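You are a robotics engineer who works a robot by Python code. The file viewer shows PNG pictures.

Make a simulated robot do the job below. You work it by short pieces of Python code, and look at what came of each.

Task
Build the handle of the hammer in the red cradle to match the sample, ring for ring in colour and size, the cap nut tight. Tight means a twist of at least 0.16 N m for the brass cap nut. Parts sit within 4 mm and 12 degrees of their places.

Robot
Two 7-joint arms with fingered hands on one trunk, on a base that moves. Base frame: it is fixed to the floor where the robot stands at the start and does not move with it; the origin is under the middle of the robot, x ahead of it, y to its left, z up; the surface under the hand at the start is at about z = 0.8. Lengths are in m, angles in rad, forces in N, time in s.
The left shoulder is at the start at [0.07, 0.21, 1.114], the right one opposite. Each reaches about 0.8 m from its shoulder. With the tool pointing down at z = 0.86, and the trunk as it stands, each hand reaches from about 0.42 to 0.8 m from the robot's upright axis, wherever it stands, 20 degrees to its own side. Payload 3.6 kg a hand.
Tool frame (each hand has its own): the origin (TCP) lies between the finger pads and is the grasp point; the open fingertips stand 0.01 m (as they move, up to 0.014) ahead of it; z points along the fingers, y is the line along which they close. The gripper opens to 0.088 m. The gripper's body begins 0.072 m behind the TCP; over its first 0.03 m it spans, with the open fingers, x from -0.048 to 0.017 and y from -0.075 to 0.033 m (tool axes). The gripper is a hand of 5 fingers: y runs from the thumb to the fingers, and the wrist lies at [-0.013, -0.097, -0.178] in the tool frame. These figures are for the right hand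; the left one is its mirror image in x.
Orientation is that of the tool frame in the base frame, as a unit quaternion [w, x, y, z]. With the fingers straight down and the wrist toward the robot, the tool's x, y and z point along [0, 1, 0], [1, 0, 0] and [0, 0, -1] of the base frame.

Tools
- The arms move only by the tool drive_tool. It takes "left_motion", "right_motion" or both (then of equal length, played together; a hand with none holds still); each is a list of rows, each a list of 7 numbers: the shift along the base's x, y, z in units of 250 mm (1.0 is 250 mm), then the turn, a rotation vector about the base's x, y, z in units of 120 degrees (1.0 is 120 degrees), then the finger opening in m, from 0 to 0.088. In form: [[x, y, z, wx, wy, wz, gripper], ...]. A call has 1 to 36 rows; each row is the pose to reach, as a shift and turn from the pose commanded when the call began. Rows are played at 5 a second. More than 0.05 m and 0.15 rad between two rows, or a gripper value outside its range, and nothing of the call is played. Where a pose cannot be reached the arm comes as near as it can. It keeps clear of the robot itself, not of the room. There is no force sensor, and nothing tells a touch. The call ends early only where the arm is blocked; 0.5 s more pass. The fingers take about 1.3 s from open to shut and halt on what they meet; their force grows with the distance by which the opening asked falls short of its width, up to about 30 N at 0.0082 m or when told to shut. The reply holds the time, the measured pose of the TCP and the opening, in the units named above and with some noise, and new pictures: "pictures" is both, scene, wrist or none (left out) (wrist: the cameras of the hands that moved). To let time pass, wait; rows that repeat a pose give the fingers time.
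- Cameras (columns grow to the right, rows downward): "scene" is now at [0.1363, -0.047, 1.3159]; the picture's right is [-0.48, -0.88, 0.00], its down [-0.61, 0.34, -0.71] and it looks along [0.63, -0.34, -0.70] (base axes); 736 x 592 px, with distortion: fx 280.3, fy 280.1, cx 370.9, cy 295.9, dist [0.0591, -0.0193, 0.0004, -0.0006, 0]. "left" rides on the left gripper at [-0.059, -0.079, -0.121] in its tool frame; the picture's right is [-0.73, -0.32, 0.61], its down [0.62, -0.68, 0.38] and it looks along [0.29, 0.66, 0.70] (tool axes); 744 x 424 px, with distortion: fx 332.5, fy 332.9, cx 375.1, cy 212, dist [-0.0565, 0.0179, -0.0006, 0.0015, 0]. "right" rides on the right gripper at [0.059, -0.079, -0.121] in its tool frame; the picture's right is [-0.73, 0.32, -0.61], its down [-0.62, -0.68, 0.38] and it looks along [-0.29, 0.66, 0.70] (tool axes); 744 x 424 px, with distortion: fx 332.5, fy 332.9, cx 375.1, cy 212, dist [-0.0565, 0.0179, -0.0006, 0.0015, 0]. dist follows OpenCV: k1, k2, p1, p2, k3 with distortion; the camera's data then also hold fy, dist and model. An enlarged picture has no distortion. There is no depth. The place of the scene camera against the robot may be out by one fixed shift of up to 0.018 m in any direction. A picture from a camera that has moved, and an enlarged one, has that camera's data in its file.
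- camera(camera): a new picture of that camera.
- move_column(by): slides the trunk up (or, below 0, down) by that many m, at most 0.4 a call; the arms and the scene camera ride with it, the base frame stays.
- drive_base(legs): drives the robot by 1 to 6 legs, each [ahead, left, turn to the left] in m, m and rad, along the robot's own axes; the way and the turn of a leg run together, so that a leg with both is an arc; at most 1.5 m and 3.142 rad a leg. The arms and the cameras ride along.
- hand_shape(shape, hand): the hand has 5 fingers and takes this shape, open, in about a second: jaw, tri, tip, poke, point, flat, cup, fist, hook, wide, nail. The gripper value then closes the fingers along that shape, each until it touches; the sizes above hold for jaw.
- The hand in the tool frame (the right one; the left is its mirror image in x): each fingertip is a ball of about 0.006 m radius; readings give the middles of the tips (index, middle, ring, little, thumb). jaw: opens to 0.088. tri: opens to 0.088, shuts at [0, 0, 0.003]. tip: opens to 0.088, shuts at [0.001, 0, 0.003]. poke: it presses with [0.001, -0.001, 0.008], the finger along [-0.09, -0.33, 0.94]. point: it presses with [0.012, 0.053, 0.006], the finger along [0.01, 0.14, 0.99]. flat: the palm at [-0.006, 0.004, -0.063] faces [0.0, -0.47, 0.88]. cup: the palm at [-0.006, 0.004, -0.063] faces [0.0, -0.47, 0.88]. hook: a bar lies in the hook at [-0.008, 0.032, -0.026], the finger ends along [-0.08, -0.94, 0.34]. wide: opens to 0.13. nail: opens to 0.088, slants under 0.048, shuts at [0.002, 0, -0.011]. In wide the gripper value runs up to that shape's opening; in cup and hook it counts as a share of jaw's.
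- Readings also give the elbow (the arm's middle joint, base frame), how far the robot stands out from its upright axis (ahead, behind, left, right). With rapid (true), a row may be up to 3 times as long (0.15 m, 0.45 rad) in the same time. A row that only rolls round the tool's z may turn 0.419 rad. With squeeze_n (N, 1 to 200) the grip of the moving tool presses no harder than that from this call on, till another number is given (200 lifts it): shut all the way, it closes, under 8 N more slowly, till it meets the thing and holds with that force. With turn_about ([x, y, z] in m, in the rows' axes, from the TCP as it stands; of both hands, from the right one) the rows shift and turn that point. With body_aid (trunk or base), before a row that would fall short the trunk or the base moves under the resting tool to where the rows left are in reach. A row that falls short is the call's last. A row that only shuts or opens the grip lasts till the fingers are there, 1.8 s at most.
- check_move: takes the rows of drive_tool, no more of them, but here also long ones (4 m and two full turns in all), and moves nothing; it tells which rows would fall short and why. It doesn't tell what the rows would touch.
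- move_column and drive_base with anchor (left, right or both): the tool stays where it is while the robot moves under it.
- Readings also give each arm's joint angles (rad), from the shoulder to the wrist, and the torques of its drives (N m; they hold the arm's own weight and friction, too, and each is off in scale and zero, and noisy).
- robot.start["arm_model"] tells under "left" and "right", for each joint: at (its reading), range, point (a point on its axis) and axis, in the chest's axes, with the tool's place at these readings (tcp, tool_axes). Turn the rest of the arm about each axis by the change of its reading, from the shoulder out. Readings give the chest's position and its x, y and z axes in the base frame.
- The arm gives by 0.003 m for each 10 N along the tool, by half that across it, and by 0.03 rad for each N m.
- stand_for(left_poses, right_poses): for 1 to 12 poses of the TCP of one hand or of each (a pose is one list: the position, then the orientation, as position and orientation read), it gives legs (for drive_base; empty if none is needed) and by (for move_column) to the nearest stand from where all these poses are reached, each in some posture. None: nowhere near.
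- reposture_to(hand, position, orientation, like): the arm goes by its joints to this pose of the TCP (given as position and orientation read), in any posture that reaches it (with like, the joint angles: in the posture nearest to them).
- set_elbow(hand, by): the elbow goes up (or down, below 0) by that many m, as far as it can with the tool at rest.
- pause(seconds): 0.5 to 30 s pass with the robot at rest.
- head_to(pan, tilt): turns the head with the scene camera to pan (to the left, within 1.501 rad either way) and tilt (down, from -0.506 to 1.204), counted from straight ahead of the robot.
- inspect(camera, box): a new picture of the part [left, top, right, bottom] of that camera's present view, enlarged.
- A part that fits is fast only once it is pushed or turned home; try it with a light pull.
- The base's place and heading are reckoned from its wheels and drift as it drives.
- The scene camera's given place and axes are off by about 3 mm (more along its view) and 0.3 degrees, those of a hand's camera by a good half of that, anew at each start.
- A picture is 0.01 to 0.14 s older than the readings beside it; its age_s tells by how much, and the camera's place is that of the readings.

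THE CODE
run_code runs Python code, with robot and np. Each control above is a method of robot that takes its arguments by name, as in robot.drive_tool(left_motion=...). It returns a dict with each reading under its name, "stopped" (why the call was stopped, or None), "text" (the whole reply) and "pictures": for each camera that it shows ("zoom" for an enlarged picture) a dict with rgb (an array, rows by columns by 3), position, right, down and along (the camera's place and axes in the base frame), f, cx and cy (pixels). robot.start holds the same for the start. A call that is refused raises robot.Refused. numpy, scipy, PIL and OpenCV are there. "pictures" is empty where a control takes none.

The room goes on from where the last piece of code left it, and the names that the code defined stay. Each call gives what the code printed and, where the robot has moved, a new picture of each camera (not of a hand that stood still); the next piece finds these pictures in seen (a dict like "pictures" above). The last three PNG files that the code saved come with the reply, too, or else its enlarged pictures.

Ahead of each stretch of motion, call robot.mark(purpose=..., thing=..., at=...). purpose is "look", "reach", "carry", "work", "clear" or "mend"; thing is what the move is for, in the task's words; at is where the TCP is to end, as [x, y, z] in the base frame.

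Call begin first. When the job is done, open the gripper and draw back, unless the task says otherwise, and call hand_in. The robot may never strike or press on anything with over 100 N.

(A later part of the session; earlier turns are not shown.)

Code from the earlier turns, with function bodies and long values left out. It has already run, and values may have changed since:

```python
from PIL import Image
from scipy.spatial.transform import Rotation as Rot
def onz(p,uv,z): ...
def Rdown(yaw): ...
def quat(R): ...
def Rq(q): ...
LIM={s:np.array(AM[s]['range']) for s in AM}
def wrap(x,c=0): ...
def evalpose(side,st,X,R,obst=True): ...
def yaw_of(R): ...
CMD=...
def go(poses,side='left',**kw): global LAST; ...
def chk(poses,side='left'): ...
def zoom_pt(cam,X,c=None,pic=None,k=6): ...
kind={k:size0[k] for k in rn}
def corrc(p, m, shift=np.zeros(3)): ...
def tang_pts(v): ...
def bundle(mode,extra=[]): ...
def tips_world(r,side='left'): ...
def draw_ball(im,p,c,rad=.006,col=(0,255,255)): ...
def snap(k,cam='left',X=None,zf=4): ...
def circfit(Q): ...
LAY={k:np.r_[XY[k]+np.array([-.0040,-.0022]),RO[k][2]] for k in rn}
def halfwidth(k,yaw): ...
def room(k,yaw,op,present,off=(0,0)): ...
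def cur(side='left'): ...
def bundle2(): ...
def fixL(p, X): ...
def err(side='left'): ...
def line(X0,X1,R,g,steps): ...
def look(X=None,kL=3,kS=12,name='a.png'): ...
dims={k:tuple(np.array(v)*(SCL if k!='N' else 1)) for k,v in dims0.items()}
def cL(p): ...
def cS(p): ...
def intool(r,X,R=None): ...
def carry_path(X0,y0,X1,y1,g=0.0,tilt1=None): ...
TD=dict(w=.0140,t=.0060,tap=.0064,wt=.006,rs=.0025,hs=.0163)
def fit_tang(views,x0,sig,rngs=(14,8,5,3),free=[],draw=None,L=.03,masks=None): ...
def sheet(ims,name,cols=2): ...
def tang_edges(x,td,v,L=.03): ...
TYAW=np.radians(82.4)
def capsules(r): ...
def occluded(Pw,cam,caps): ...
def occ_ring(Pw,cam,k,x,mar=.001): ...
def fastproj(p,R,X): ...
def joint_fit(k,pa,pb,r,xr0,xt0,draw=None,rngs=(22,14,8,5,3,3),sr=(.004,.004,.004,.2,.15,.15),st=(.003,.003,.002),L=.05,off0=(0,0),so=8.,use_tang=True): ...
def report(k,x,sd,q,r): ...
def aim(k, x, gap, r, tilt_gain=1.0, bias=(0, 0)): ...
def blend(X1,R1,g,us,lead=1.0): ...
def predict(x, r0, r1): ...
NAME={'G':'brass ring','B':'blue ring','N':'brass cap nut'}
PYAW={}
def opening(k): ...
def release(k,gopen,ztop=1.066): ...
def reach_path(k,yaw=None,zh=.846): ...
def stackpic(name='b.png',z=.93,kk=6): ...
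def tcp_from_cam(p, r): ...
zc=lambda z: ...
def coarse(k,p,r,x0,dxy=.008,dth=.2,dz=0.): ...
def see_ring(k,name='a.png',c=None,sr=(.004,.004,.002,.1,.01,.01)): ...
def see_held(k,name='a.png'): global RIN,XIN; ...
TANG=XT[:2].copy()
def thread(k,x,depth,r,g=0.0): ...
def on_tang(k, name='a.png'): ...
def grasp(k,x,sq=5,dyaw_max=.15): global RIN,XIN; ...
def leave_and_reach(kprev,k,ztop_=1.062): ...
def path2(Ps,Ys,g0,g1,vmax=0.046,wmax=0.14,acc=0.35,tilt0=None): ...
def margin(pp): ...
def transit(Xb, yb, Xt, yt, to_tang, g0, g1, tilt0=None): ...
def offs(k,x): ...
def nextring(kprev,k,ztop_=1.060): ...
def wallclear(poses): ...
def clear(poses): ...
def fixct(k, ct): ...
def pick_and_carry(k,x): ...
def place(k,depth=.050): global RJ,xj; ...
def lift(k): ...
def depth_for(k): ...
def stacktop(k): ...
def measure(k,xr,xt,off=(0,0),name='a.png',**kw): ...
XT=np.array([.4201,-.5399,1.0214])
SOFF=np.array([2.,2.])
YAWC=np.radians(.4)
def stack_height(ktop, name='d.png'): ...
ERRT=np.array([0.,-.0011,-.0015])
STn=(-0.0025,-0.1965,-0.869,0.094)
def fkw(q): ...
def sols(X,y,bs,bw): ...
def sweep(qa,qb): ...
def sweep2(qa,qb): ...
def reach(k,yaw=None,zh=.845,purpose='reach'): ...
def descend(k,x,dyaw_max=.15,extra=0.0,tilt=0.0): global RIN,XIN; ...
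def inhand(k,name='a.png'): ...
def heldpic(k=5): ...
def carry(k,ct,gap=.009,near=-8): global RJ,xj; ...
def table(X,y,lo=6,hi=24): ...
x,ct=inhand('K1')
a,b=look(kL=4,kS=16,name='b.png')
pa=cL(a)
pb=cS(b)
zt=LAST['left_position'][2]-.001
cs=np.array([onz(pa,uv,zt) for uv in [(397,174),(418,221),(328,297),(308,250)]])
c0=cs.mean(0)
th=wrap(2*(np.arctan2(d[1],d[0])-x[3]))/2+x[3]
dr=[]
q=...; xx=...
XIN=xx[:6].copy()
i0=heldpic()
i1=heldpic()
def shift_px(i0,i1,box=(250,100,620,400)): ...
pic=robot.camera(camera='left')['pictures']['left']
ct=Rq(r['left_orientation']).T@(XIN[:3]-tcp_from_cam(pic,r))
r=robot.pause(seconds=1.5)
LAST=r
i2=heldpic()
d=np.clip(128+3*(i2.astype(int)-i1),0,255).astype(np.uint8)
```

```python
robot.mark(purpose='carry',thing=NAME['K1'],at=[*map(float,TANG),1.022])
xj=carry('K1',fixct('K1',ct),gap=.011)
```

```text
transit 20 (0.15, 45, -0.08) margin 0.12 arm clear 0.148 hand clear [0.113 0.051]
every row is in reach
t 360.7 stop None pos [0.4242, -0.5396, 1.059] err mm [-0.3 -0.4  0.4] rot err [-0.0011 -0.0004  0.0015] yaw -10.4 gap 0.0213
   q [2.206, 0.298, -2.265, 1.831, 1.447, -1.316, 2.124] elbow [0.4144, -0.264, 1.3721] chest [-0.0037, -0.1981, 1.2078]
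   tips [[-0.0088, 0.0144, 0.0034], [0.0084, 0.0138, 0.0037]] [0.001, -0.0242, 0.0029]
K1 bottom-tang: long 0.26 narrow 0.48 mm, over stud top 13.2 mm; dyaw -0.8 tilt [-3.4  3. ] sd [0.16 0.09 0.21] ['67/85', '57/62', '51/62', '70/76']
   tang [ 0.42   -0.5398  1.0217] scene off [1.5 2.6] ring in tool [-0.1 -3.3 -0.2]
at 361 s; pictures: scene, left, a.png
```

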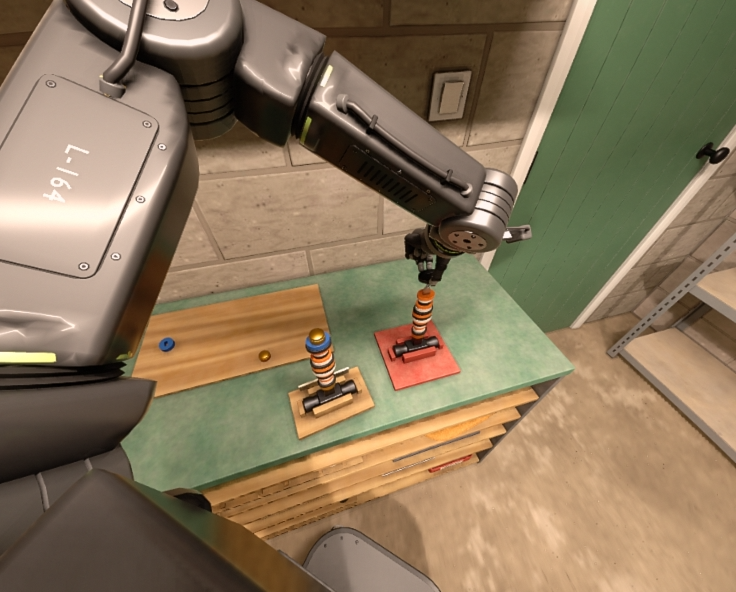

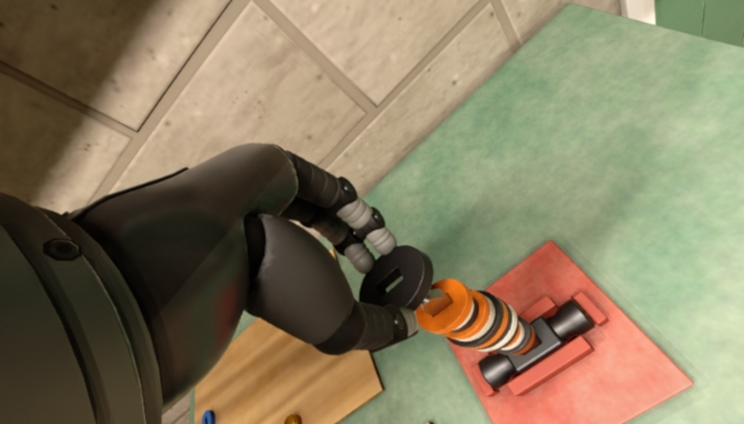

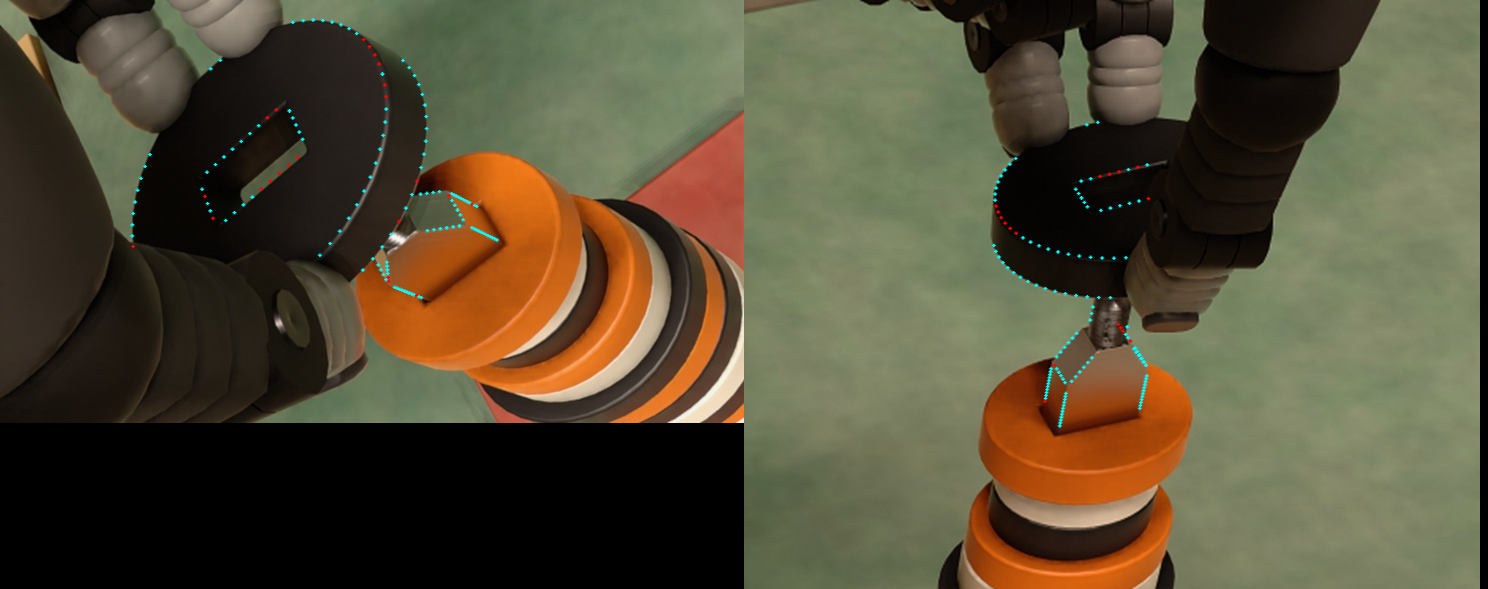

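```python
ok=place('K1',depth_for('K1')); print(ok)
```

```text
t 362.8 stop None pos [0.4237, -0.5404, 1.0231] err mm [-0.3 -1.1  1. ] rot err [ 0.0043 -0.0008  0.0025] yaw -9.5 gap 0.0213
   q [2.176, 0.236, -2.349, 1.826, 1.429, -1.241, 2.208] elbow [0.4117, -0.2818, 1.365] chest [-0.0036, -0.198, 1.2068]
   tips [[-0.0085, 0.0142, 0.0019], [0.0084, 0.0138, 0.0037]] [0.001, -0.0249, 0.0029] dtau [-0.61 -0.76 -0.06 -0.1   0.   -0.1  -0.01]
K1 bottom-tang: long -0.24 narrow 0.24 mm, over stud top -23.6 mm; dyaw -0.6 tilt [-3.3  3. ] sd [0.22 0.14 0.34] ['78/85', '26/31', '47/67', '23/26']
   tang [ 0.4203 -0.5397  1.0219] scene off [1.8 2.5] ring in tool [ 0.4 -2.9  0.5]
True
at 363 s; pictures: scene, left, c.png
```

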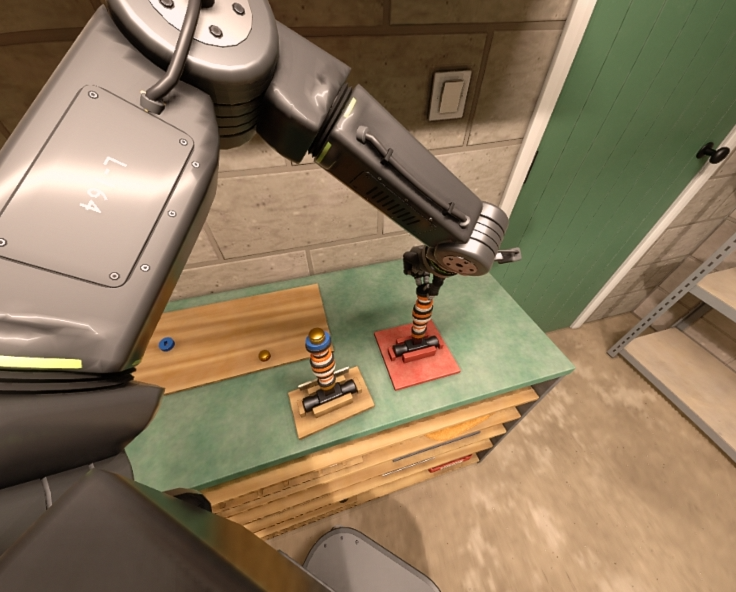

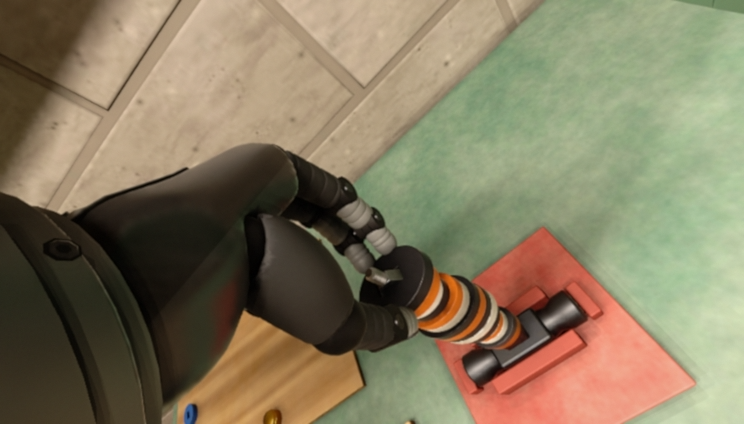

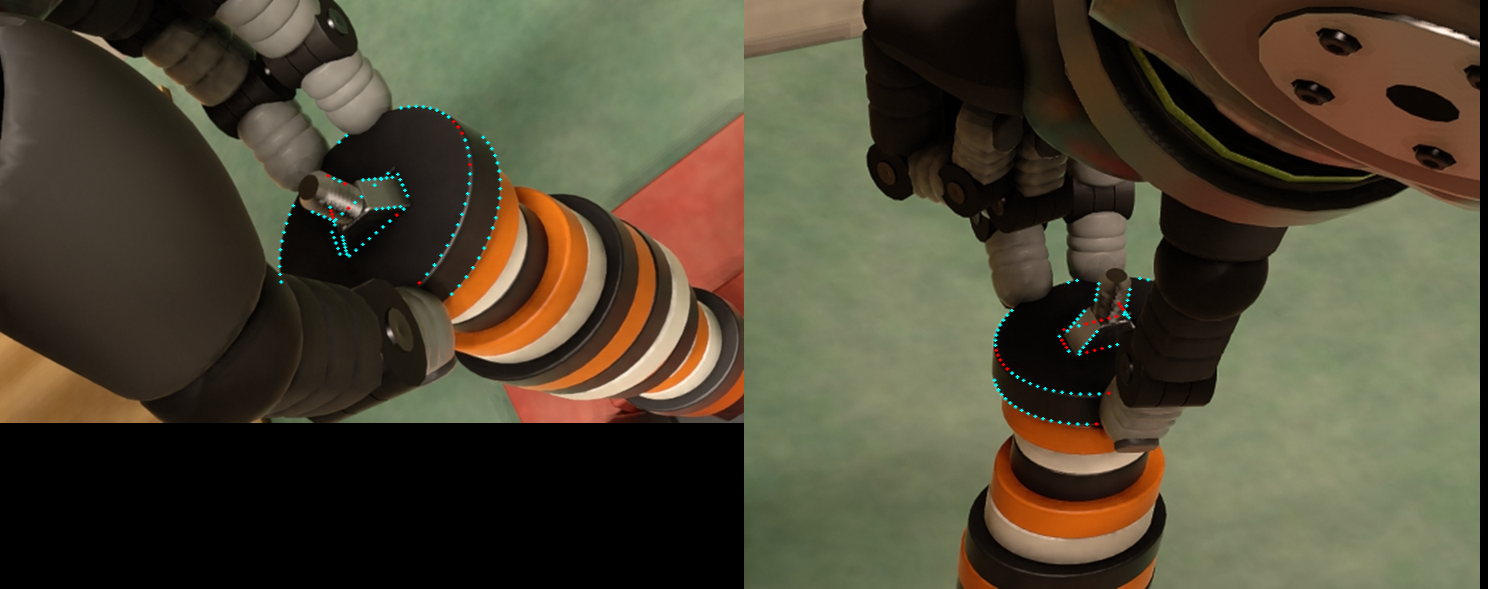

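```python
for y in (7,45,60,70,80,90):
    for z in (.845,.819):
        print('--',y,z, 'wall %.3f'%wallclear([(np.r_[LAY['B'][:2],z],Rdown(np.radians(y)),0)]))
        for bs in (0,1):
            Q,o=sols(np.r_[LAY['B'][:2],z],y,bs,0)
            for i in range(4,24):
                if o['ms'][bs][i]>0 and 2.1>Q[i,0]>.9: print('  ',bs,i*5,Q[i].round(2),'mw %.2f'%o['mw'][0][i])
```

```text
-- 7 0.845 wall 0.104
   1 50 [ 0.9   1.8  -1.71  1.71  0.6  -0.56  1.7 ] mw 0.86
   1 55 [ 1.17  1.82 -1.91  1.71  0.63 -0.6   1.6 ] mw 0.82
   1 60 [ 1.39  1.85 -2.07  1.71  0.65 -0.64  1.51] mw 0.78
   1 65 [ 1.58  1.88 -2.19  1.71  0.67 -0.68  1.42] mw 0.74
   1 70 [ 1.74  1.92 -2.28  1.71  0.67 -0.72  1.34] mw 0.69
   1 75 [ 1.87  1.96 -2.34  1.71  0.67 -0.76  1.26] mw 0.65
   1 80 [ 1.98  2.01 -2.39  1.71  0.67 -0.8   1.18] mw 0.61
   1 85 [ 2.08  2.06 -2.41  1.71  0.67 -0.84  1.11] mw 0.57
-- 7 0.819 wall 0.104
   1 50 [ 1.11  1.75 -1.95  1.65  0.53 -0.55  1.75] mw 0.87
   1 55 [ 1.4   1.78 -2.16  1.65  0.56 -0.58  1.64] mw 0.83
   1 60 [ 1.61  1.82 -2.31  1.65  0.59 -0.62  1.54] mw 0.80
   1 65 [ 1.78  1.86 -2.41  1.65  0.6  -0.65  1.45] mw 0.76
   1 70 [ 1.9   1.91 -2.47  1.65  0.61 -0.69  1.36] mw 0.72
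   1 75 [ 2.01  1.96 -2.51  1.65  0.62 -0.73  1.28] mw 0.69
   1 80 [ 2.1   2.01 -2.53  1.65  0.62 -0.77  1.2 ] mw 0.65
-- 45 0.845 wall 0.116
   1 60 [ 1.16  1.68 -1.83  1.67  0.81 -1.1   2.06] mw 0.32
   1 65 [ 1.63  1.71 -2.23  1.67  0.77 -1.14  2.01] mw 0.27
   1 70 [ 1.91  1.75 -2.45  1.67  0.74 -1.19  1.96] mw 0.22
-- 45 0.819 wall 0.116
   1 60 [ 1.76  1.65 -2.46  1.61  0.76 -1.07  2.08] mw 0.34
-- 60 0.845 wall 0.114
   1 65 [ 1.84  1.63 -2.44  1.6   0.9  -1.28  2.18] mw 0.13
-- 60 0.819 wall 0.114
-- 70 0.845 wall 0.098
-- 70 0.819 wall 0.098
   0 55 [ 1.66  1.49 -2.41  1.47  1.06 -1.23  2.36] mw 0.19
   0 60 [ 0.92  1.51 -1.6   1.47  1.01 -1.28  2.33] mw 0.14
-- 80 0.845 wall 0.083
   0 60 [ 1.71  1.5  -2.36  1.45  1.14 -1.37  2.4 ] mw 0.04
-- 80 0.819 wall 0.083
   0 55 [ 1.52  1.44 -2.26  1.39  1.17 -1.29  2.43] mw 0.13
   0 60 [ 1.09  1.47 -1.76  1.39  1.11 -1.34  2.41] mw 0.07
-- 90 0.845 wall 0.070
   0 55 [ 1.82  1.42 -2.52  1.36  1.31 -1.38  2.5 ] mw 0.04
   0 60 [ 1.52  1.46 -2.16  1.36  1.25 -1.43  2.48] mw -0.02
   0 65 [ 1.04  1.47 -1.61  1.36  1.18 -1.48  2.46] mw -0.07
-- 90 0.819 wall 0.070
   0 50 [ 1.63  1.36 -2.43  1.3   1.35 -1.29  2.52] mw 0.12
   0 55 [ 1.43  1.4  -2.16  1.3   1.28 -1.35  2.5 ] mw 0.07
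   0 60 [ 1.13  1.42 -1.8   1.3   1.22 -1.4   2.48] mw 0.02
at 363 s; pictures: none, as the robot has not moved
```

```python
for y in (30,20,10,-10,-40,-70,-98,-130,-160,-180,-200,-220):
    Q,o=sols(np.r_[XT[:2],1.04],y,0,0) if evalpose('left',STn,np.r_[XT[:2],1.04],Rdown(np.radians(y))) is not None else (None,None)
    if Q is None: print(y,'none'); continue
    m=np.minimum(o['ms'][0],o['mw'][0]); ii=np.where(m>0.0)[0]
    print('yaw',y,'swivel',(ii*5).tolist(),'q4 %.2f'%o['q4'])
    if len(ii):
        for i in sorted({ii[0],ii[np.argmax(m[ii])],ii[-1]}): print('     ',i*5,Q[i].round(2),'m %.2f clear %.3f'%(m[i],o['cl'][i]),o['E'][i].round(2))
```

```text
yaw 30 swivel [25] q4 1.47
      25 [ 2.22 -0.06 -2.53  1.47  2.06 -1.37  2.43] m 0.03 clear 0.148 [ 0.34 -0.33  1.37]
yaw 20 swivel [25, 30, 35] q4 1.56
      25 [ 2.26 -0.04 -2.53  1.56  1.97 -1.28  2.35] m 0.04 clear 0.148 [ 0.34 -0.32  1.38]
      30 [ 2.22  0.01 -2.47  1.56  1.91 -1.33  2.37] m 0.08 clear 0.148 [ 0.36 -0.32  1.38]
      35 [ 2.18  0.05 -2.4   1.56  1.84 -1.39  2.39] m 0.02 clear 0.148 [ 0.37 -0.31  1.37]
yaw 10 swivel [25, 30, 35, 40] q4 1.65
      25 [ 2.29 -0.01 -2.53  1.65  1.88 -1.18  2.28] m 0.03 clear 0.148 [ 0.35 -0.31  1.39]
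      35 [ 2.22  0.09 -2.41  1.65  1.75 -1.31  2.31] m 0.11 clear 0.148 [ 0.37 -0.3   1.38]
      40 [ 2.17  0.13 -2.34  1.65  1.69 -1.37  2.32] m 0.04 clear 0.148 [ 0.39 -0.3   1.37]
yaw -10 swivel [25, 30, 35, 40, 45, 50, 55] q4 1.80
      25 [ 2.35  0.05 -2.55  1.8   1.69 -0.98  2.13] m 0.01 clear 0.148 [ 0.35 -0.29  1.41]
      40 [ 2.23  0.21 -2.37  1.8   1.53 -1.19  2.14] m 0.20 clear 0.148 [ 0.4  -0.28  1.38]
      55 [ 2.07  0.33 -2.16  1.8   1.38 -1.4   2.11] m 0.02 clear 0.148 [ 0.44 -0.27  1.34]
yaw -40 swivel [35, 40, 45, 50, 55, 60, 65, 70, 75, 80] q4 1.93
      35 [ 2.34  0.27 -2.51  1.93  1.34 -0.79  1.84] m 0.05 clear 0.149 [ 0.4  -0.24  1.4 ]
      55 [ 2.13  0.47 -2.23  1.93  1.22 -1.07  1.73] m 0.34 clear 0.149 [ 0.45 -0.22  1.34]
      80 [ 1.76  0.62 -1.77  1.93  1.03 -1.4   1.56] m 0.01 clear 0.124 [ 0.49 -0.21  1.25]
yaw -70 swivel [40, 45, 50, 55, 60, 65, 70, 75, 80, 85, 90, 95, 100, 105, 110] q4 1.94
      40 [ 2.33  0.42 -2.54  1.94  1.33 -0.47  1.27] m 0.02 clear 0.146 [ 0.43 -0.21  1.39]
      70 [ 1.96  0.7  -2.02  1.94  1.21 -0.89  1.06] m 0.52 clear 0.134 [ 0.49 -0.18  1.29]
      110 [ 1.22  0.7  -1.11  1.94  0.95 -1.41  0.76] m 0.00 clear 0.072 [ 0.49 -0.18  1.13]
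yaw -98 swivel [45, 50, 55, 60, 65, 70, 75, 80, 85, 90, 95, 100, 105, 110, 115, 120] q4 1.82
      45 [ 2.27  0.52 -2.52  1.82  2.15 -0.34 -0.03] m 0.05 clear 0.149 [ 0.45 -0.19  1.37]
      75 [ 1.87  0.77 -1.94  1.82  1.61 -0.74  0.22] m 0.63 clear 0.137 [ 0.5  -0.16  1.27]
      120 [ 1.08  0.67 -0.88  1.82  1.2  -1.36  0.1 ] m 0.06 clear 0.065 [ 0.48 -0.18  1.1 ]
yaw -130 swivel [50, 55, 60, 65, 70, 75, 80, 85, 90, 95, 100, 105, 110, 115] q4 1.57
      50 [ 2.13  0.53 -2.41  1.57  2.77 -0.69 -1.13] m 0.10 clear 0.150 [ 0.47 -0.21  1.34]
      70 [ 1.9   0.68 -2.03  1.57  2.31 -0.84 -0.83] m 0.54 clear 0.150 [ 0.49 -0.19  1.28]
      115 [ 1.21  0.65 -1.01  1.57  1.63 -1.36 -0.59] m 0.06 clear 0.086 [ 0.49 -0.19  1.13]
yaw -160 swivel [55, 60, 65, 70, 75, 80, 85, 90] q4 1.29
      55 [ 1.97  0.46 -2.26  1.29  2.78 -1.14 -1.58] m 0.08 clear 0.150 [ 0.46 -0.24  1.3 ]
      65 [ 1.88  0.51 -2.08  1.29  2.6  -1.19 -1.48] m 0.22 clear 0.150 [ 0.48 -0.24  1.28]
      90 [ 1.59  0.58 -1.57  1.29  2.2  -1.37 -1.27] m 0.04 clear 0.130 [ 0.49 -0.23  1.21]
yaw -180 swivel [50] q4 1.09
      50 [ 1.94  0.32 -2.31  1.09  2.84 -1.41 -1.91] m 0.00 clear 0.150 [ 0.44 -0.28  1.3 ]
yaw -200 swivel [] q4 0.91
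yaw -220 swivel [] q4 0.78
at 363 s; pictures: none, as the robot has not moved
```

```python
_opening=opening
def opening(k): return 2*dims[kind[k]][0]+.011 if k=='B' else 2*dims[kind[k]][1]+.012
PYAW['B']=np.degrees(LAY['B'][2])+180; print(PYAW['B'])
xk=nextring('K1','B')
stack_height('K1')
```

```text
7.294987758389141
t 365.0 stop None pos [0.4254, -0.5389, 1.0615] err mm [1.4 0.4 1.5] rot err [ 0.0043 -0.0008  0.0025] yaw -9.5 gap 0.0438
   q [2.253, 0.26, -2.32, 1.826, 1.501, -1.271, 2.131] elbow [0.4056, -0.2633, 1.3853] chest [-0.0036, -0.1979, 1.2071]
transit 18 (0, 30, -0.08) margin 0.20 arm clear 0.125 hand clear [0.085 0.028]
t 369.8 stop None pos [0.6805, 0.0004, 0.8458] err mm [-1.  -0.9  0.8] rot err [0.0055 0.0032 0.0028] yaw 7.5 gap 0.0475
   q [2.098, 2.089, -2.396, 1.709, 0.665, -0.867, 1.077] elbow [0.3462, 0.1422, 1.1268] chest [-0.0032, -0.1961, 1.2069]
B seen [0.6814 0.0002 0.8207] vs plan mm [ 0.4  1.8 -0.6] dyaw 0.3 tilt [0.1 0.1] 115/117 in tool [-0.5  0.9 25.1]
top of K1 under shoulder: measured 2.5, expected 2.6 mm xy [0.1 0.4] [0.51] [0.62]
at 370 s; pictures: scene, left, a.png, b.png, d.png
```

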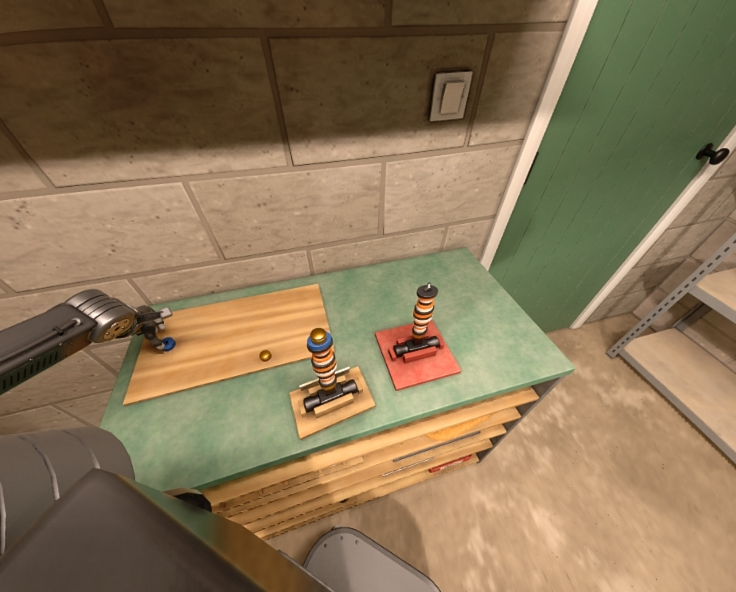

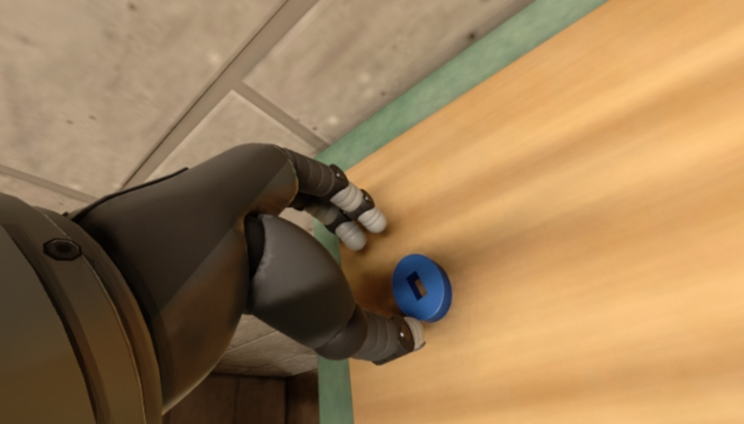

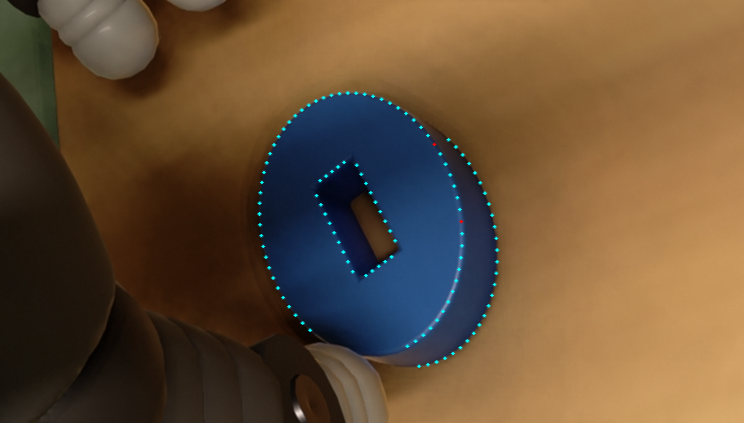

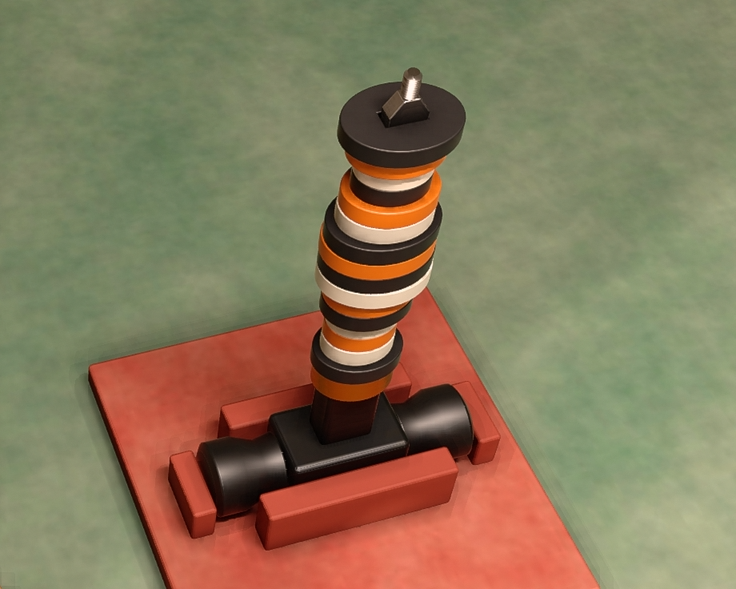

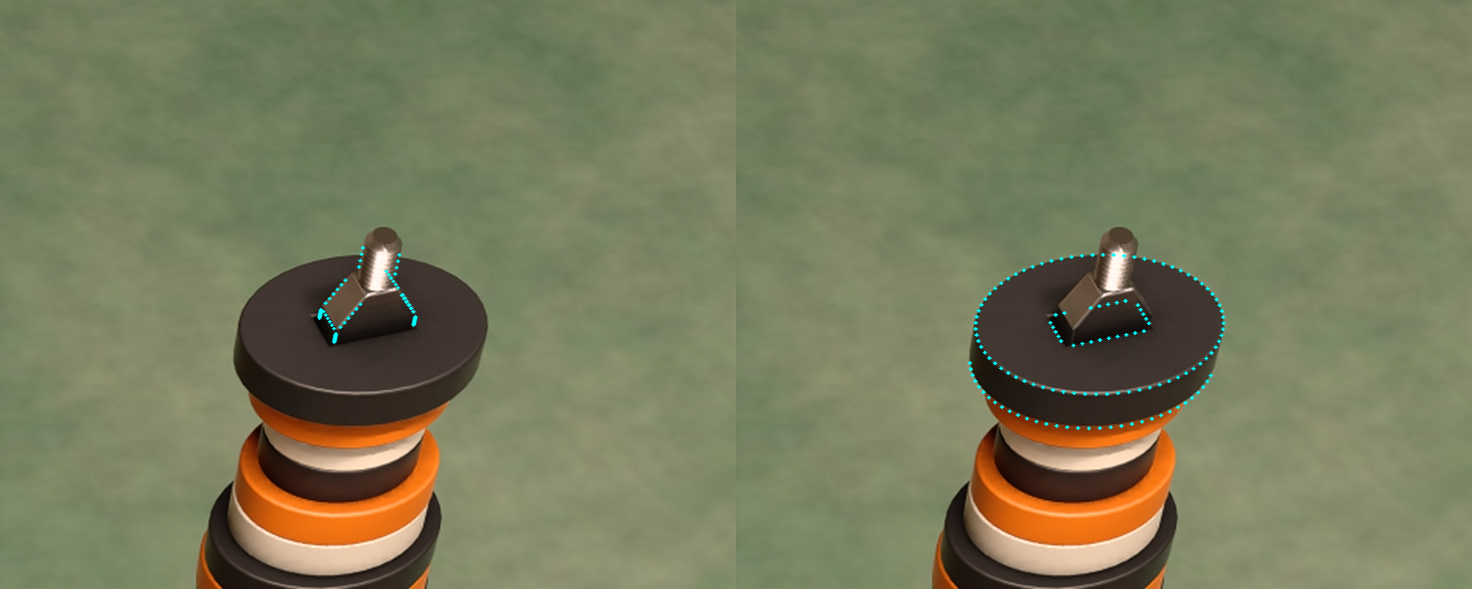

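```python
xg=xk.copy(); xg[3]+=np.pi/2   # grip across the long axis
c=descend('B',xg,tilt=-.02,extra=-.0008); XIN[3]=xk[3]; x,ct=inhand('B')
if abs(ct[0])<.003 and abs(ct[1])<.004 and ct[2]<.001:
    XIN=np.r_[x[:4],0,0]; X1,R1=CMD['left']; r=go([(X1,R1,0.0)],squeeze_n=5); print('   tips',r['left_fingertips'][:2],r['left_fingertips'][4]); RIN=r
    see_held('B'); ct,ok=lift('B'); print(ok)
a,b=look(kL=4,kS=16,name='b.png')
```

```text
t 371.1 stop None pos [0.6807, -0.0016, 0.8178] err mm [-1.7 -1.4  0.5] rot err [ 0.0002 -0.0012  0.0028] yaw 7.5 gap 0.0475
   q [2.164, 2.082, -2.529, 1.66, 0.574, -0.798, 1.159] elbow [0.3479, 0.1389, 1.1152] chest [-0.0032, -0.1961, 1.2069]
   tips [[-0.008, 0.0298, 0.0034], [0.0077, 0.0303, 0.0027]] [-0.0006, -0.0297, 0.0024] tau [2.55, -7.53, 6.01, 1.86, 0.31, 0.28, -0.32]
B seen [ 0.6817 -0.0003  0.821 ] vs plan mm [ 0.4 -0.5  0.3] dyaw 0.3 tilt [0.1 0.2] 109/126 in tool [ 1.2  1.3 -3.2]
   ring top in tool (camera) [ 0.5  0.3 -1.4]
t 372.5 stop None pos [0.6805, -0.0016, 0.8176] err mm [-1.9 -1.4  0.3] rot err [ 0.0002 -0.0012  0.0028] yaw 7.5 gap 0.0306
   q [2.164, 2.082, -2.531, 1.658, 0.574, -0.798, 1.161] elbow [0.3479, 0.1389, 1.1152] chest [-0.0034, -0.1961, 1.2069]
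   tips [[-0.0074, 0.0203, 0.0035], [0.0078, 0.0203, 0.0032]] [0.0004, -0.0243, 0.002]
B held [ 0.681  -0.0004  0.8212] moved mm [-0.7 -0.1  0.2] dyaw 0.6 tilt [0.6 1.2] 83/98 in tool [ 1.1  0.7 -3.5]
t 373.9 stop None pos [0.6817, -0.0004, 0.8359] err mm [-0.7 -0.2  0.6] rot err [ 0.0002 -0.0012  0.0028] yaw 7.5 gap 0.0302
   q [2.117, 2.086, -2.45, 1.693, 0.609, -0.829, 1.131] elbow [0.3484, 0.14, 1.1184] chest [-0.0033, -0.1961, 1.2069]
   tips [[-0.0067, 0.019, 0.0027], [0.0078, 0.0184, 0.0025]] [-0.0003, -0.025, 0.0023]
B held [0.6811 0.0003 0.8379] moved mm [-1.1 -0.5 -1.5] dyaw -0.9 tilt [-0.6  0.6] 74/86 in tool [ 0.7 -0.4 -2. ]
   ct [ 0.6 -0.6 -1.7] tilt 0.8
True
at 374 s; pictures: scene, left, a.png, c.png, b.png
```

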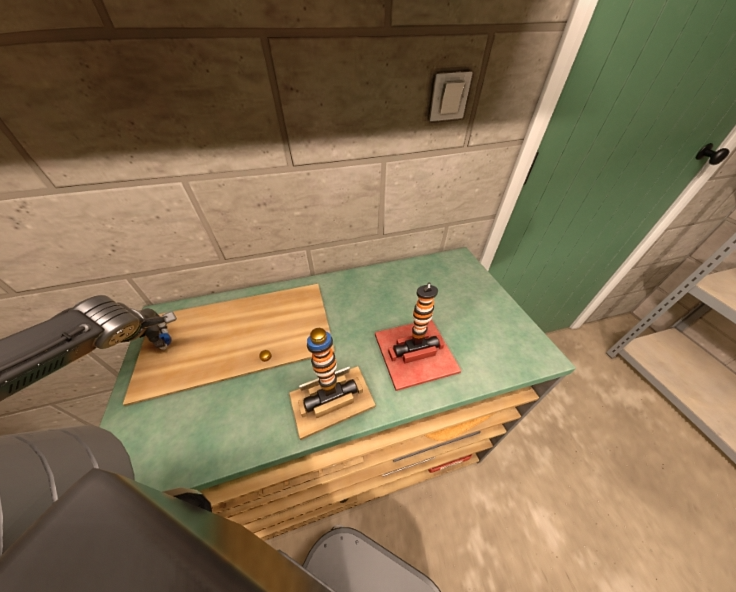

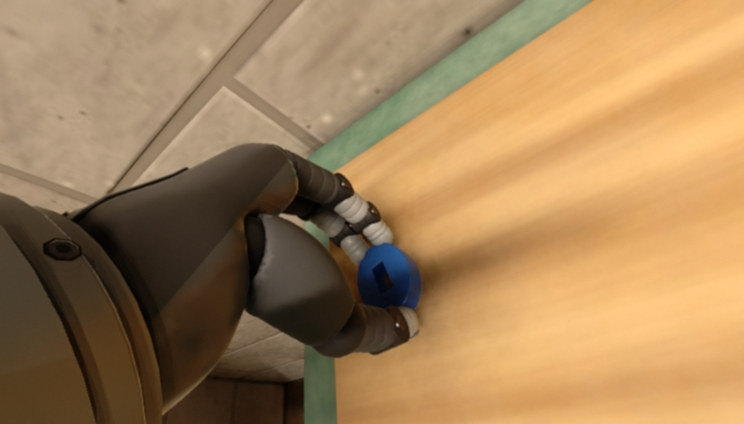

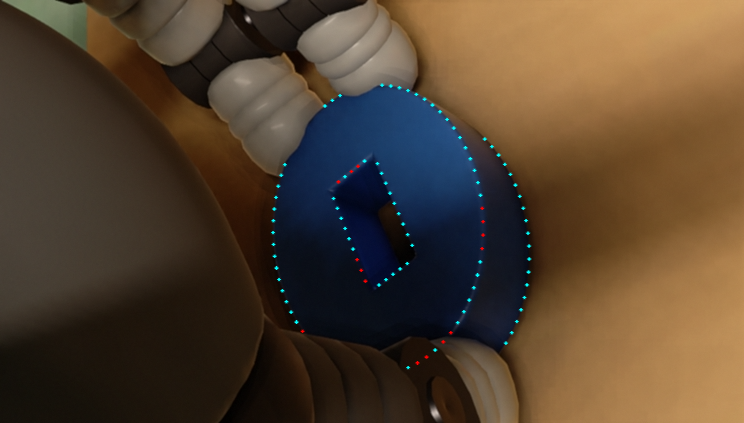

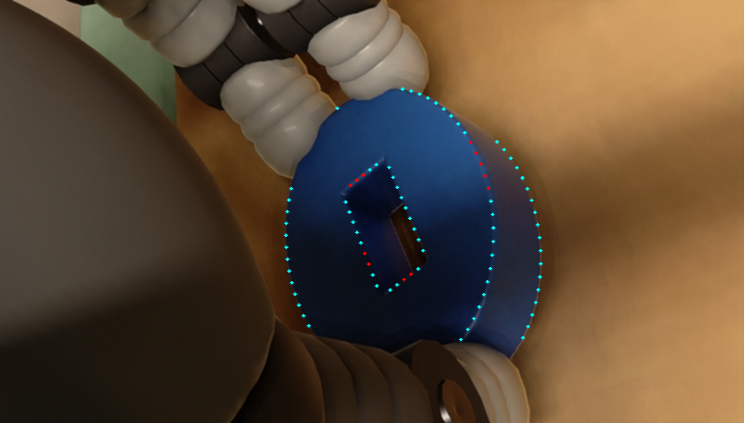

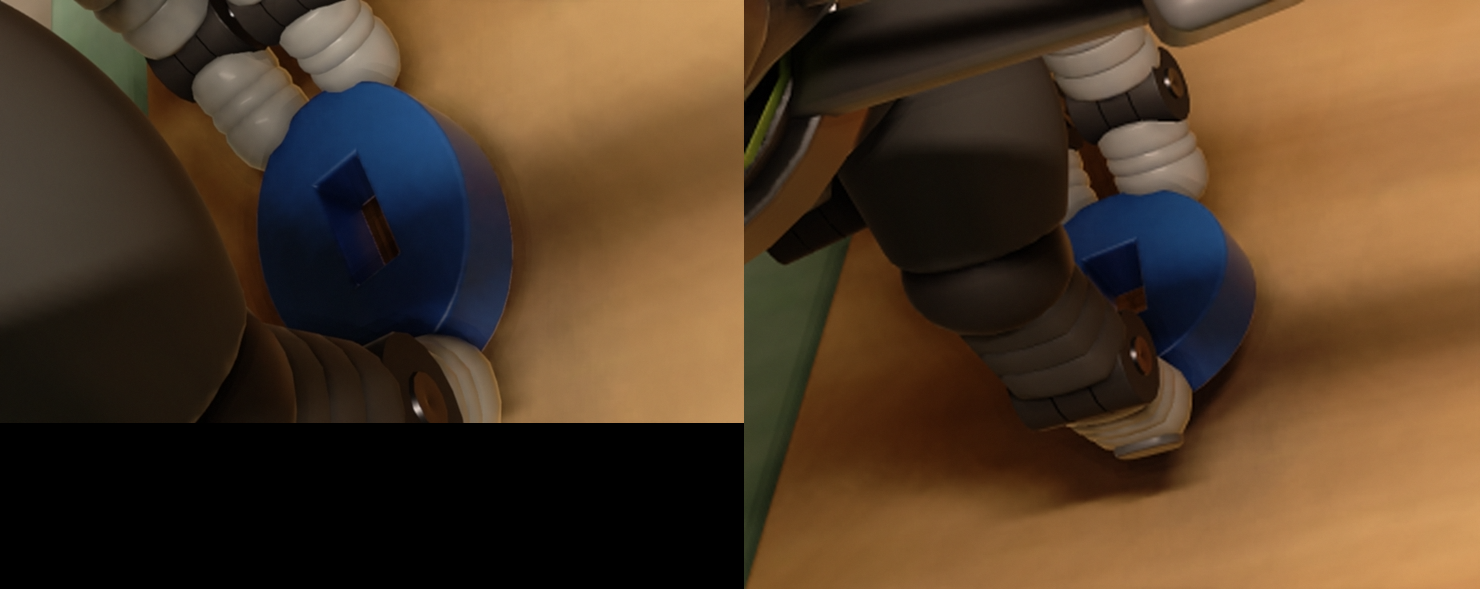

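```python
def simq(pp,q0,sub=6,lam=.02):
    q=np.array(q0,float); out=[]; X0,R0,_=fkw(q[None]); Xp,Rp=X0[0],R0[0]; dX=Xp-CMD['left'][0]; dR=Rp@CMD['left'][1].T; lo,hi=LIM['left'].T
    for X,R,g_ in pp:
        Xn,Rn=X+dX,dR@R; rv=Rot.from_matrix(Rn@Rp.T).as_rotvec()
        for s in range(1,sub+1):
            Xt=Xp+(Xn-Xp)*s/sub; Rt=Rot.from_rotvec(rv*s/sub).as_matrix()@Rp
            for it in range(2):
                Qs=np.vstack([q,q+1e-5*np.eye(7)]); Xs,Rs,_=fkw(Qs)
                J=np.r_[((Xs[1:]-Xs[0])/1e-5).T,.3*(Rot.from_matrix(Rs[1:]@Rs[0].T).as_rotvec()/1e-5).T]
                e=np.r_[Xt-Xs[0],.3*Rot.from_matrix(Rt@Rs[0].T).as_rotvec()]
                w=np.clip(np.minimum(q-lo,hi-q)/.25,.02,1); Jw=J*w
                q=np.clip(q+w*(Jw.T@np.linalg.solve(Jw@Jw.T+lam**2*.01*np.eye(6),e)),lo,hi)
        out.append(q.copy()); Xp,Rp=Xn,Rn
    return np.array(out)
k='B'; ctB=fixct('B',ct); X0,y0=cur(); R0=CMD['left'][1]; T=Rdown(y0).T@R0; h=dims['B'][2]
y1=np.radians(-98)+wrap(2*(y0+TYAW-XIN[3]-np.radians(-98)))/2+YAWC; X1=XT+[0,0,TD['hs']+.013+h]-Rdown(y1)@T@ctB-ERRT; print(np.degrees(y1),X1,ctB,ERRT,YAWC)
Xb=X0; Xt=X1
Ps=[Xb,Xb+[0,0,.09],np.r_[Xb[:2]*.6+Xt[:2]*.4+[.03,-.01],Xb[2]+.14],np.r_[Xt[:2]+[.09,.05],Xt[2]+.06],Xt+[0,0,.07],Xt+[0,0,.03],Xt]
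for w in ([0,0,.3,.7,1,1,1],[0,.05,.15,.45,.9,1,1]):
    pp=[(X,R@T,0) for X,R,g_ in path2(Ps,y0+(y1-y0)*np.array(w),0,0)]
    Q=simq(pp,LAST['left_joint angles']); print(len(pp),clear([p for p in pp if np.linalg.norm(p[0][:2]-Xt[:2])>.02]),chk(pp+[(Xt-[0,0,.03],pp[-1][1],0)]))
    for p,q in zip(pp,Q): print('  ',p[0].round(3),int(np.degrees(yaw_of(p[1]))),q.round(2))
```

```text
-97.08651384614414 [ 0.4197 -0.5397  1.0598] [ 0.0003 -0.0009 -0.0023] [ 0.     -0.0011 -0.0015] 0.006981317007977318
19 [0.074 0.051] every row is in reach
   [ 0.682 -0.001  0.843] 7 [ 2.11  2.09 -2.42  1.71  0.62 -0.85  1.11]
   [ 0.679 -0.01   0.864] 5 [ 2.08  2.1  -2.34  1.77  0.65 -0.9   1.07]
   [ 0.67  -0.037  0.891] 2 [ 2.05  2.1  -2.26  1.88  0.69 -0.97  1.03]
   [ 0.657 -0.073  0.915] -3 [ 2.04  2.08 -2.22  1.98  0.72 -1.03  1.  ]
   [ 0.643 -0.111  0.936] -8 [ 2.04  2.04 -2.19  2.07  0.76 -1.08  0.98]
   [ 0.629 -0.149  0.956] -14 [ 2.05  1.98 -2.17  2.14  0.8  -1.12  0.97]
   [ 0.613 -0.188  0.974] -21 [ 2.07  1.9  -2.16  2.19  0.84 -1.14  0.96]
   [ 0.598 -0.226  0.992] -27 [ 2.09  1.81 -2.15  2.23  0.9  -1.16  0.96]
   [ 0.581 -0.265  1.009] -34 [ 2.11  1.7  -2.15  2.24  0.96 -1.15  0.95]
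   [ 0.564 -0.303  1.026] -41 [ 2.12  1.58 -2.14  2.24  1.03 -1.13  0.94]
   [ 0.546 -0.342  1.042] -48 [ 2.13  1.46 -2.13  2.22  1.11 -1.09  0.91]
   [ 0.527 -0.38   1.057] -56 [ 2.13  1.33 -2.1   2.19  1.19 -1.03  0.87]
   [ 0.507 -0.417  1.072] -64 [ 2.13  1.2  -2.08  2.13  1.29 -0.97  0.79]
   [ 0.486 -0.452  1.084] -72 [ 2.11  1.09 -2.04  2.07  1.39 -0.92  0.69]
   [ 0.466 -0.484  1.093] -79 [ 2.09  0.98 -2.01  1.99  1.49 -0.87  0.56]
   [ 0.445 -0.513  1.096] -87 [ 2.05  0.88 -1.97  1.92  1.59 -0.83  0.41]
   [ 0.426 -0.534  1.089] -94 [ 2.    0.81 -1.94  1.86  1.66 -0.8   0.29]
   [ 0.42  -0.54   1.068] -97 [ 1.96  0.79 -1.95  1.86  1.64 -0.75  0.26]
   [ 0.42 -0.54  1.06] -97 [ 1.94  0.79 -1.96  1.86  1.62 -0.74  0.27]
21 [0.073 0.051] every row is in reach
   [ 0.682 -0.001  0.843] 6 [ 2.1   2.09 -2.42  1.71  0.63 -0.84  1.1 ]
   [ 0.679 -0.009  0.863] 5 [ 2.07  2.1  -2.34  1.77  0.66 -0.89  1.06]
   [ 0.671 -0.035  0.889] 2 [ 2.05  2.1  -2.27  1.87  0.68 -0.97  1.04]
   [ 0.658 -0.07   0.913] 0 [ 2.05  2.08 -2.23  1.98  0.7  -1.06  1.05]
   [ 0.645 -0.106  0.934] -4 [ 2.06  2.03 -2.21  2.07  0.71 -1.13  1.07]
   [ 0.631 -0.144  0.953] -8 [ 2.07  1.97 -2.2   2.14  0.74 -1.19  1.11]
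   [ 0.616 -0.181  0.971] -12 [ 2.09  1.88 -2.2   2.2   0.77 -1.24  1.14]
   [ 0.601 -0.219  0.989] -16 [ 2.11  1.78 -2.2   2.24  0.81 -1.27  1.18]
   [ 0.584 -0.257  1.006] -21 [ 2.13  1.67 -2.19  2.27  0.87 -1.28  1.21]
   [ 0.568 -0.295  1.022] -27 [ 2.14  1.55 -2.19  2.27  0.93 -1.27  1.23]
   [ 0.55  -0.332  1.038] -33 [ 2.15  1.42 -2.17  2.26  0.99 -1.23  1.24]
   [ 0.532 -0.369  1.053] -40 [ 2.15  1.3  -2.14  2.23  1.06 -1.19  1.21]
   [ 0.513 -0.406  1.067] -48 [ 2.15  1.18 -2.1   2.19  1.14 -1.13  1.15]
   [ 0.494 -0.439  1.079] -55 [ 2.14  1.08 -2.07  2.13  1.21 -1.06  1.07]
   [ 0.477 -0.467  1.088] -63 [ 2.12  1.   -2.04  2.08  1.29 -0.99  0.95]
   [ 0.461 -0.491  1.094] -71 [ 2.1   0.93 -2.01  2.02  1.37 -0.93  0.82]
   [ 0.446 -0.511  1.096] -78 [ 2.08  0.87 -1.99  1.96  1.46 -0.88  0.67]
   [ 0.433 -0.527  1.094] -86 [ 2.04  0.83 -1.96  1.91  1.55 -0.83  0.5 ]
   [ 0.423 -0.537  1.084] -93 [ 1.99  0.8  -1.94  1.87  1.61 -0.79  0.35]
   [ 0.42  -0.54   1.067] -96 [ 1.95  0.79 -1.94  1.86  1.63 -0.76  0.27]
   [ 0.42 -0.54  1.06] -97 [ 1.94  0.79 -1.95  1.86  1.61 -0.74  0.27]
at 374 s; pictures: scene
```

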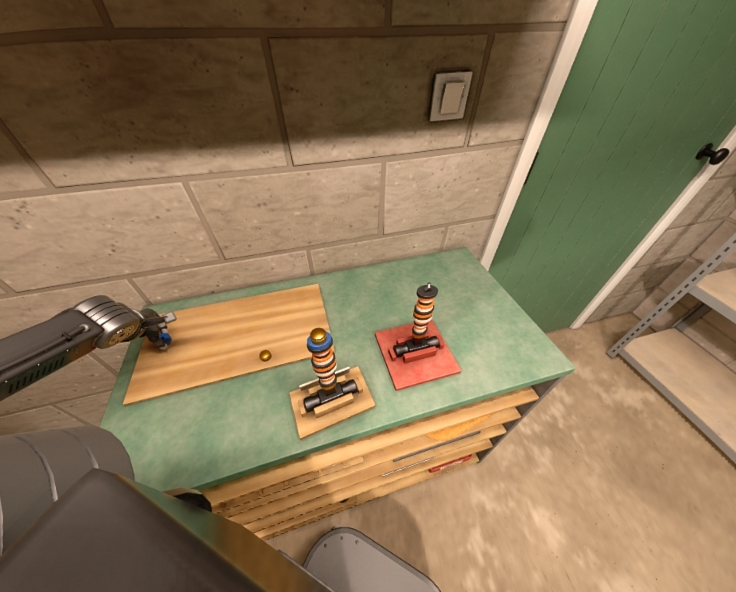

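```python
w=[0,0,.3,.7,1,1,1]
pp=[(X,R@T,0) for X,R,g_ in path2(Ps,y0+(y1-y0)*np.array(w),0,0)]
robot.mark(purpose='carry',thing=NAME['B'],at=[*map(float,TANG),1.03])
r=go(pp); print('   tips',r['left_fingertips'][:2],r['left_fingertips'][4])
xp=predict(XIN,RIN,r); xp[:3]=np.array(r['left_position'])+Rq(r['left_orientation'])@ctB
a=zoom_pt('left',xp[:3],None,None,4); xp=coarse('B',cL(a),r,xp,.005)
xj=measure('B',xp,XT,SOFF,st=(.002,.002,.0012),sr=(.003,.003,.002,.15,.2,.2)); RJ=r
```

```text
t 379.0 stop None pos [0.4187, -0.5399, 1.0599] err mm [-1.  -0.2  0.1] rot err [-0.0002 -0.0032  0.0036] yaw -96.9 gap 0.0301
   q [1.937, 0.803, -1.948, 1.861, 1.618, -0.745, 0.257] elbow [0.4992, -0.1556, 1.2804] chest [-0.0023, -0.198, 1.2076]
   tips [[-0.0067, 0.019, 0.0027], [0.0078, 0.0184, 0.0025]] [-0.0003, -0.025, 0.0023]
B bottom-tang: long 2.59 narrow 0.74 mm, over stud top 13.6 mm; dyaw 1.2 tilt [0.4 0.4] sd [0.19 0.23 0.33] ['76/85', '42/52', '80/105', '71/80']
   tang [ 0.4188 -0.5422  1.022 ] scene off [-16.7   3.5] ring in tool [ 1.2 -0.2 -1.9]
at 379 s; pictures: scene, left, a.png
```

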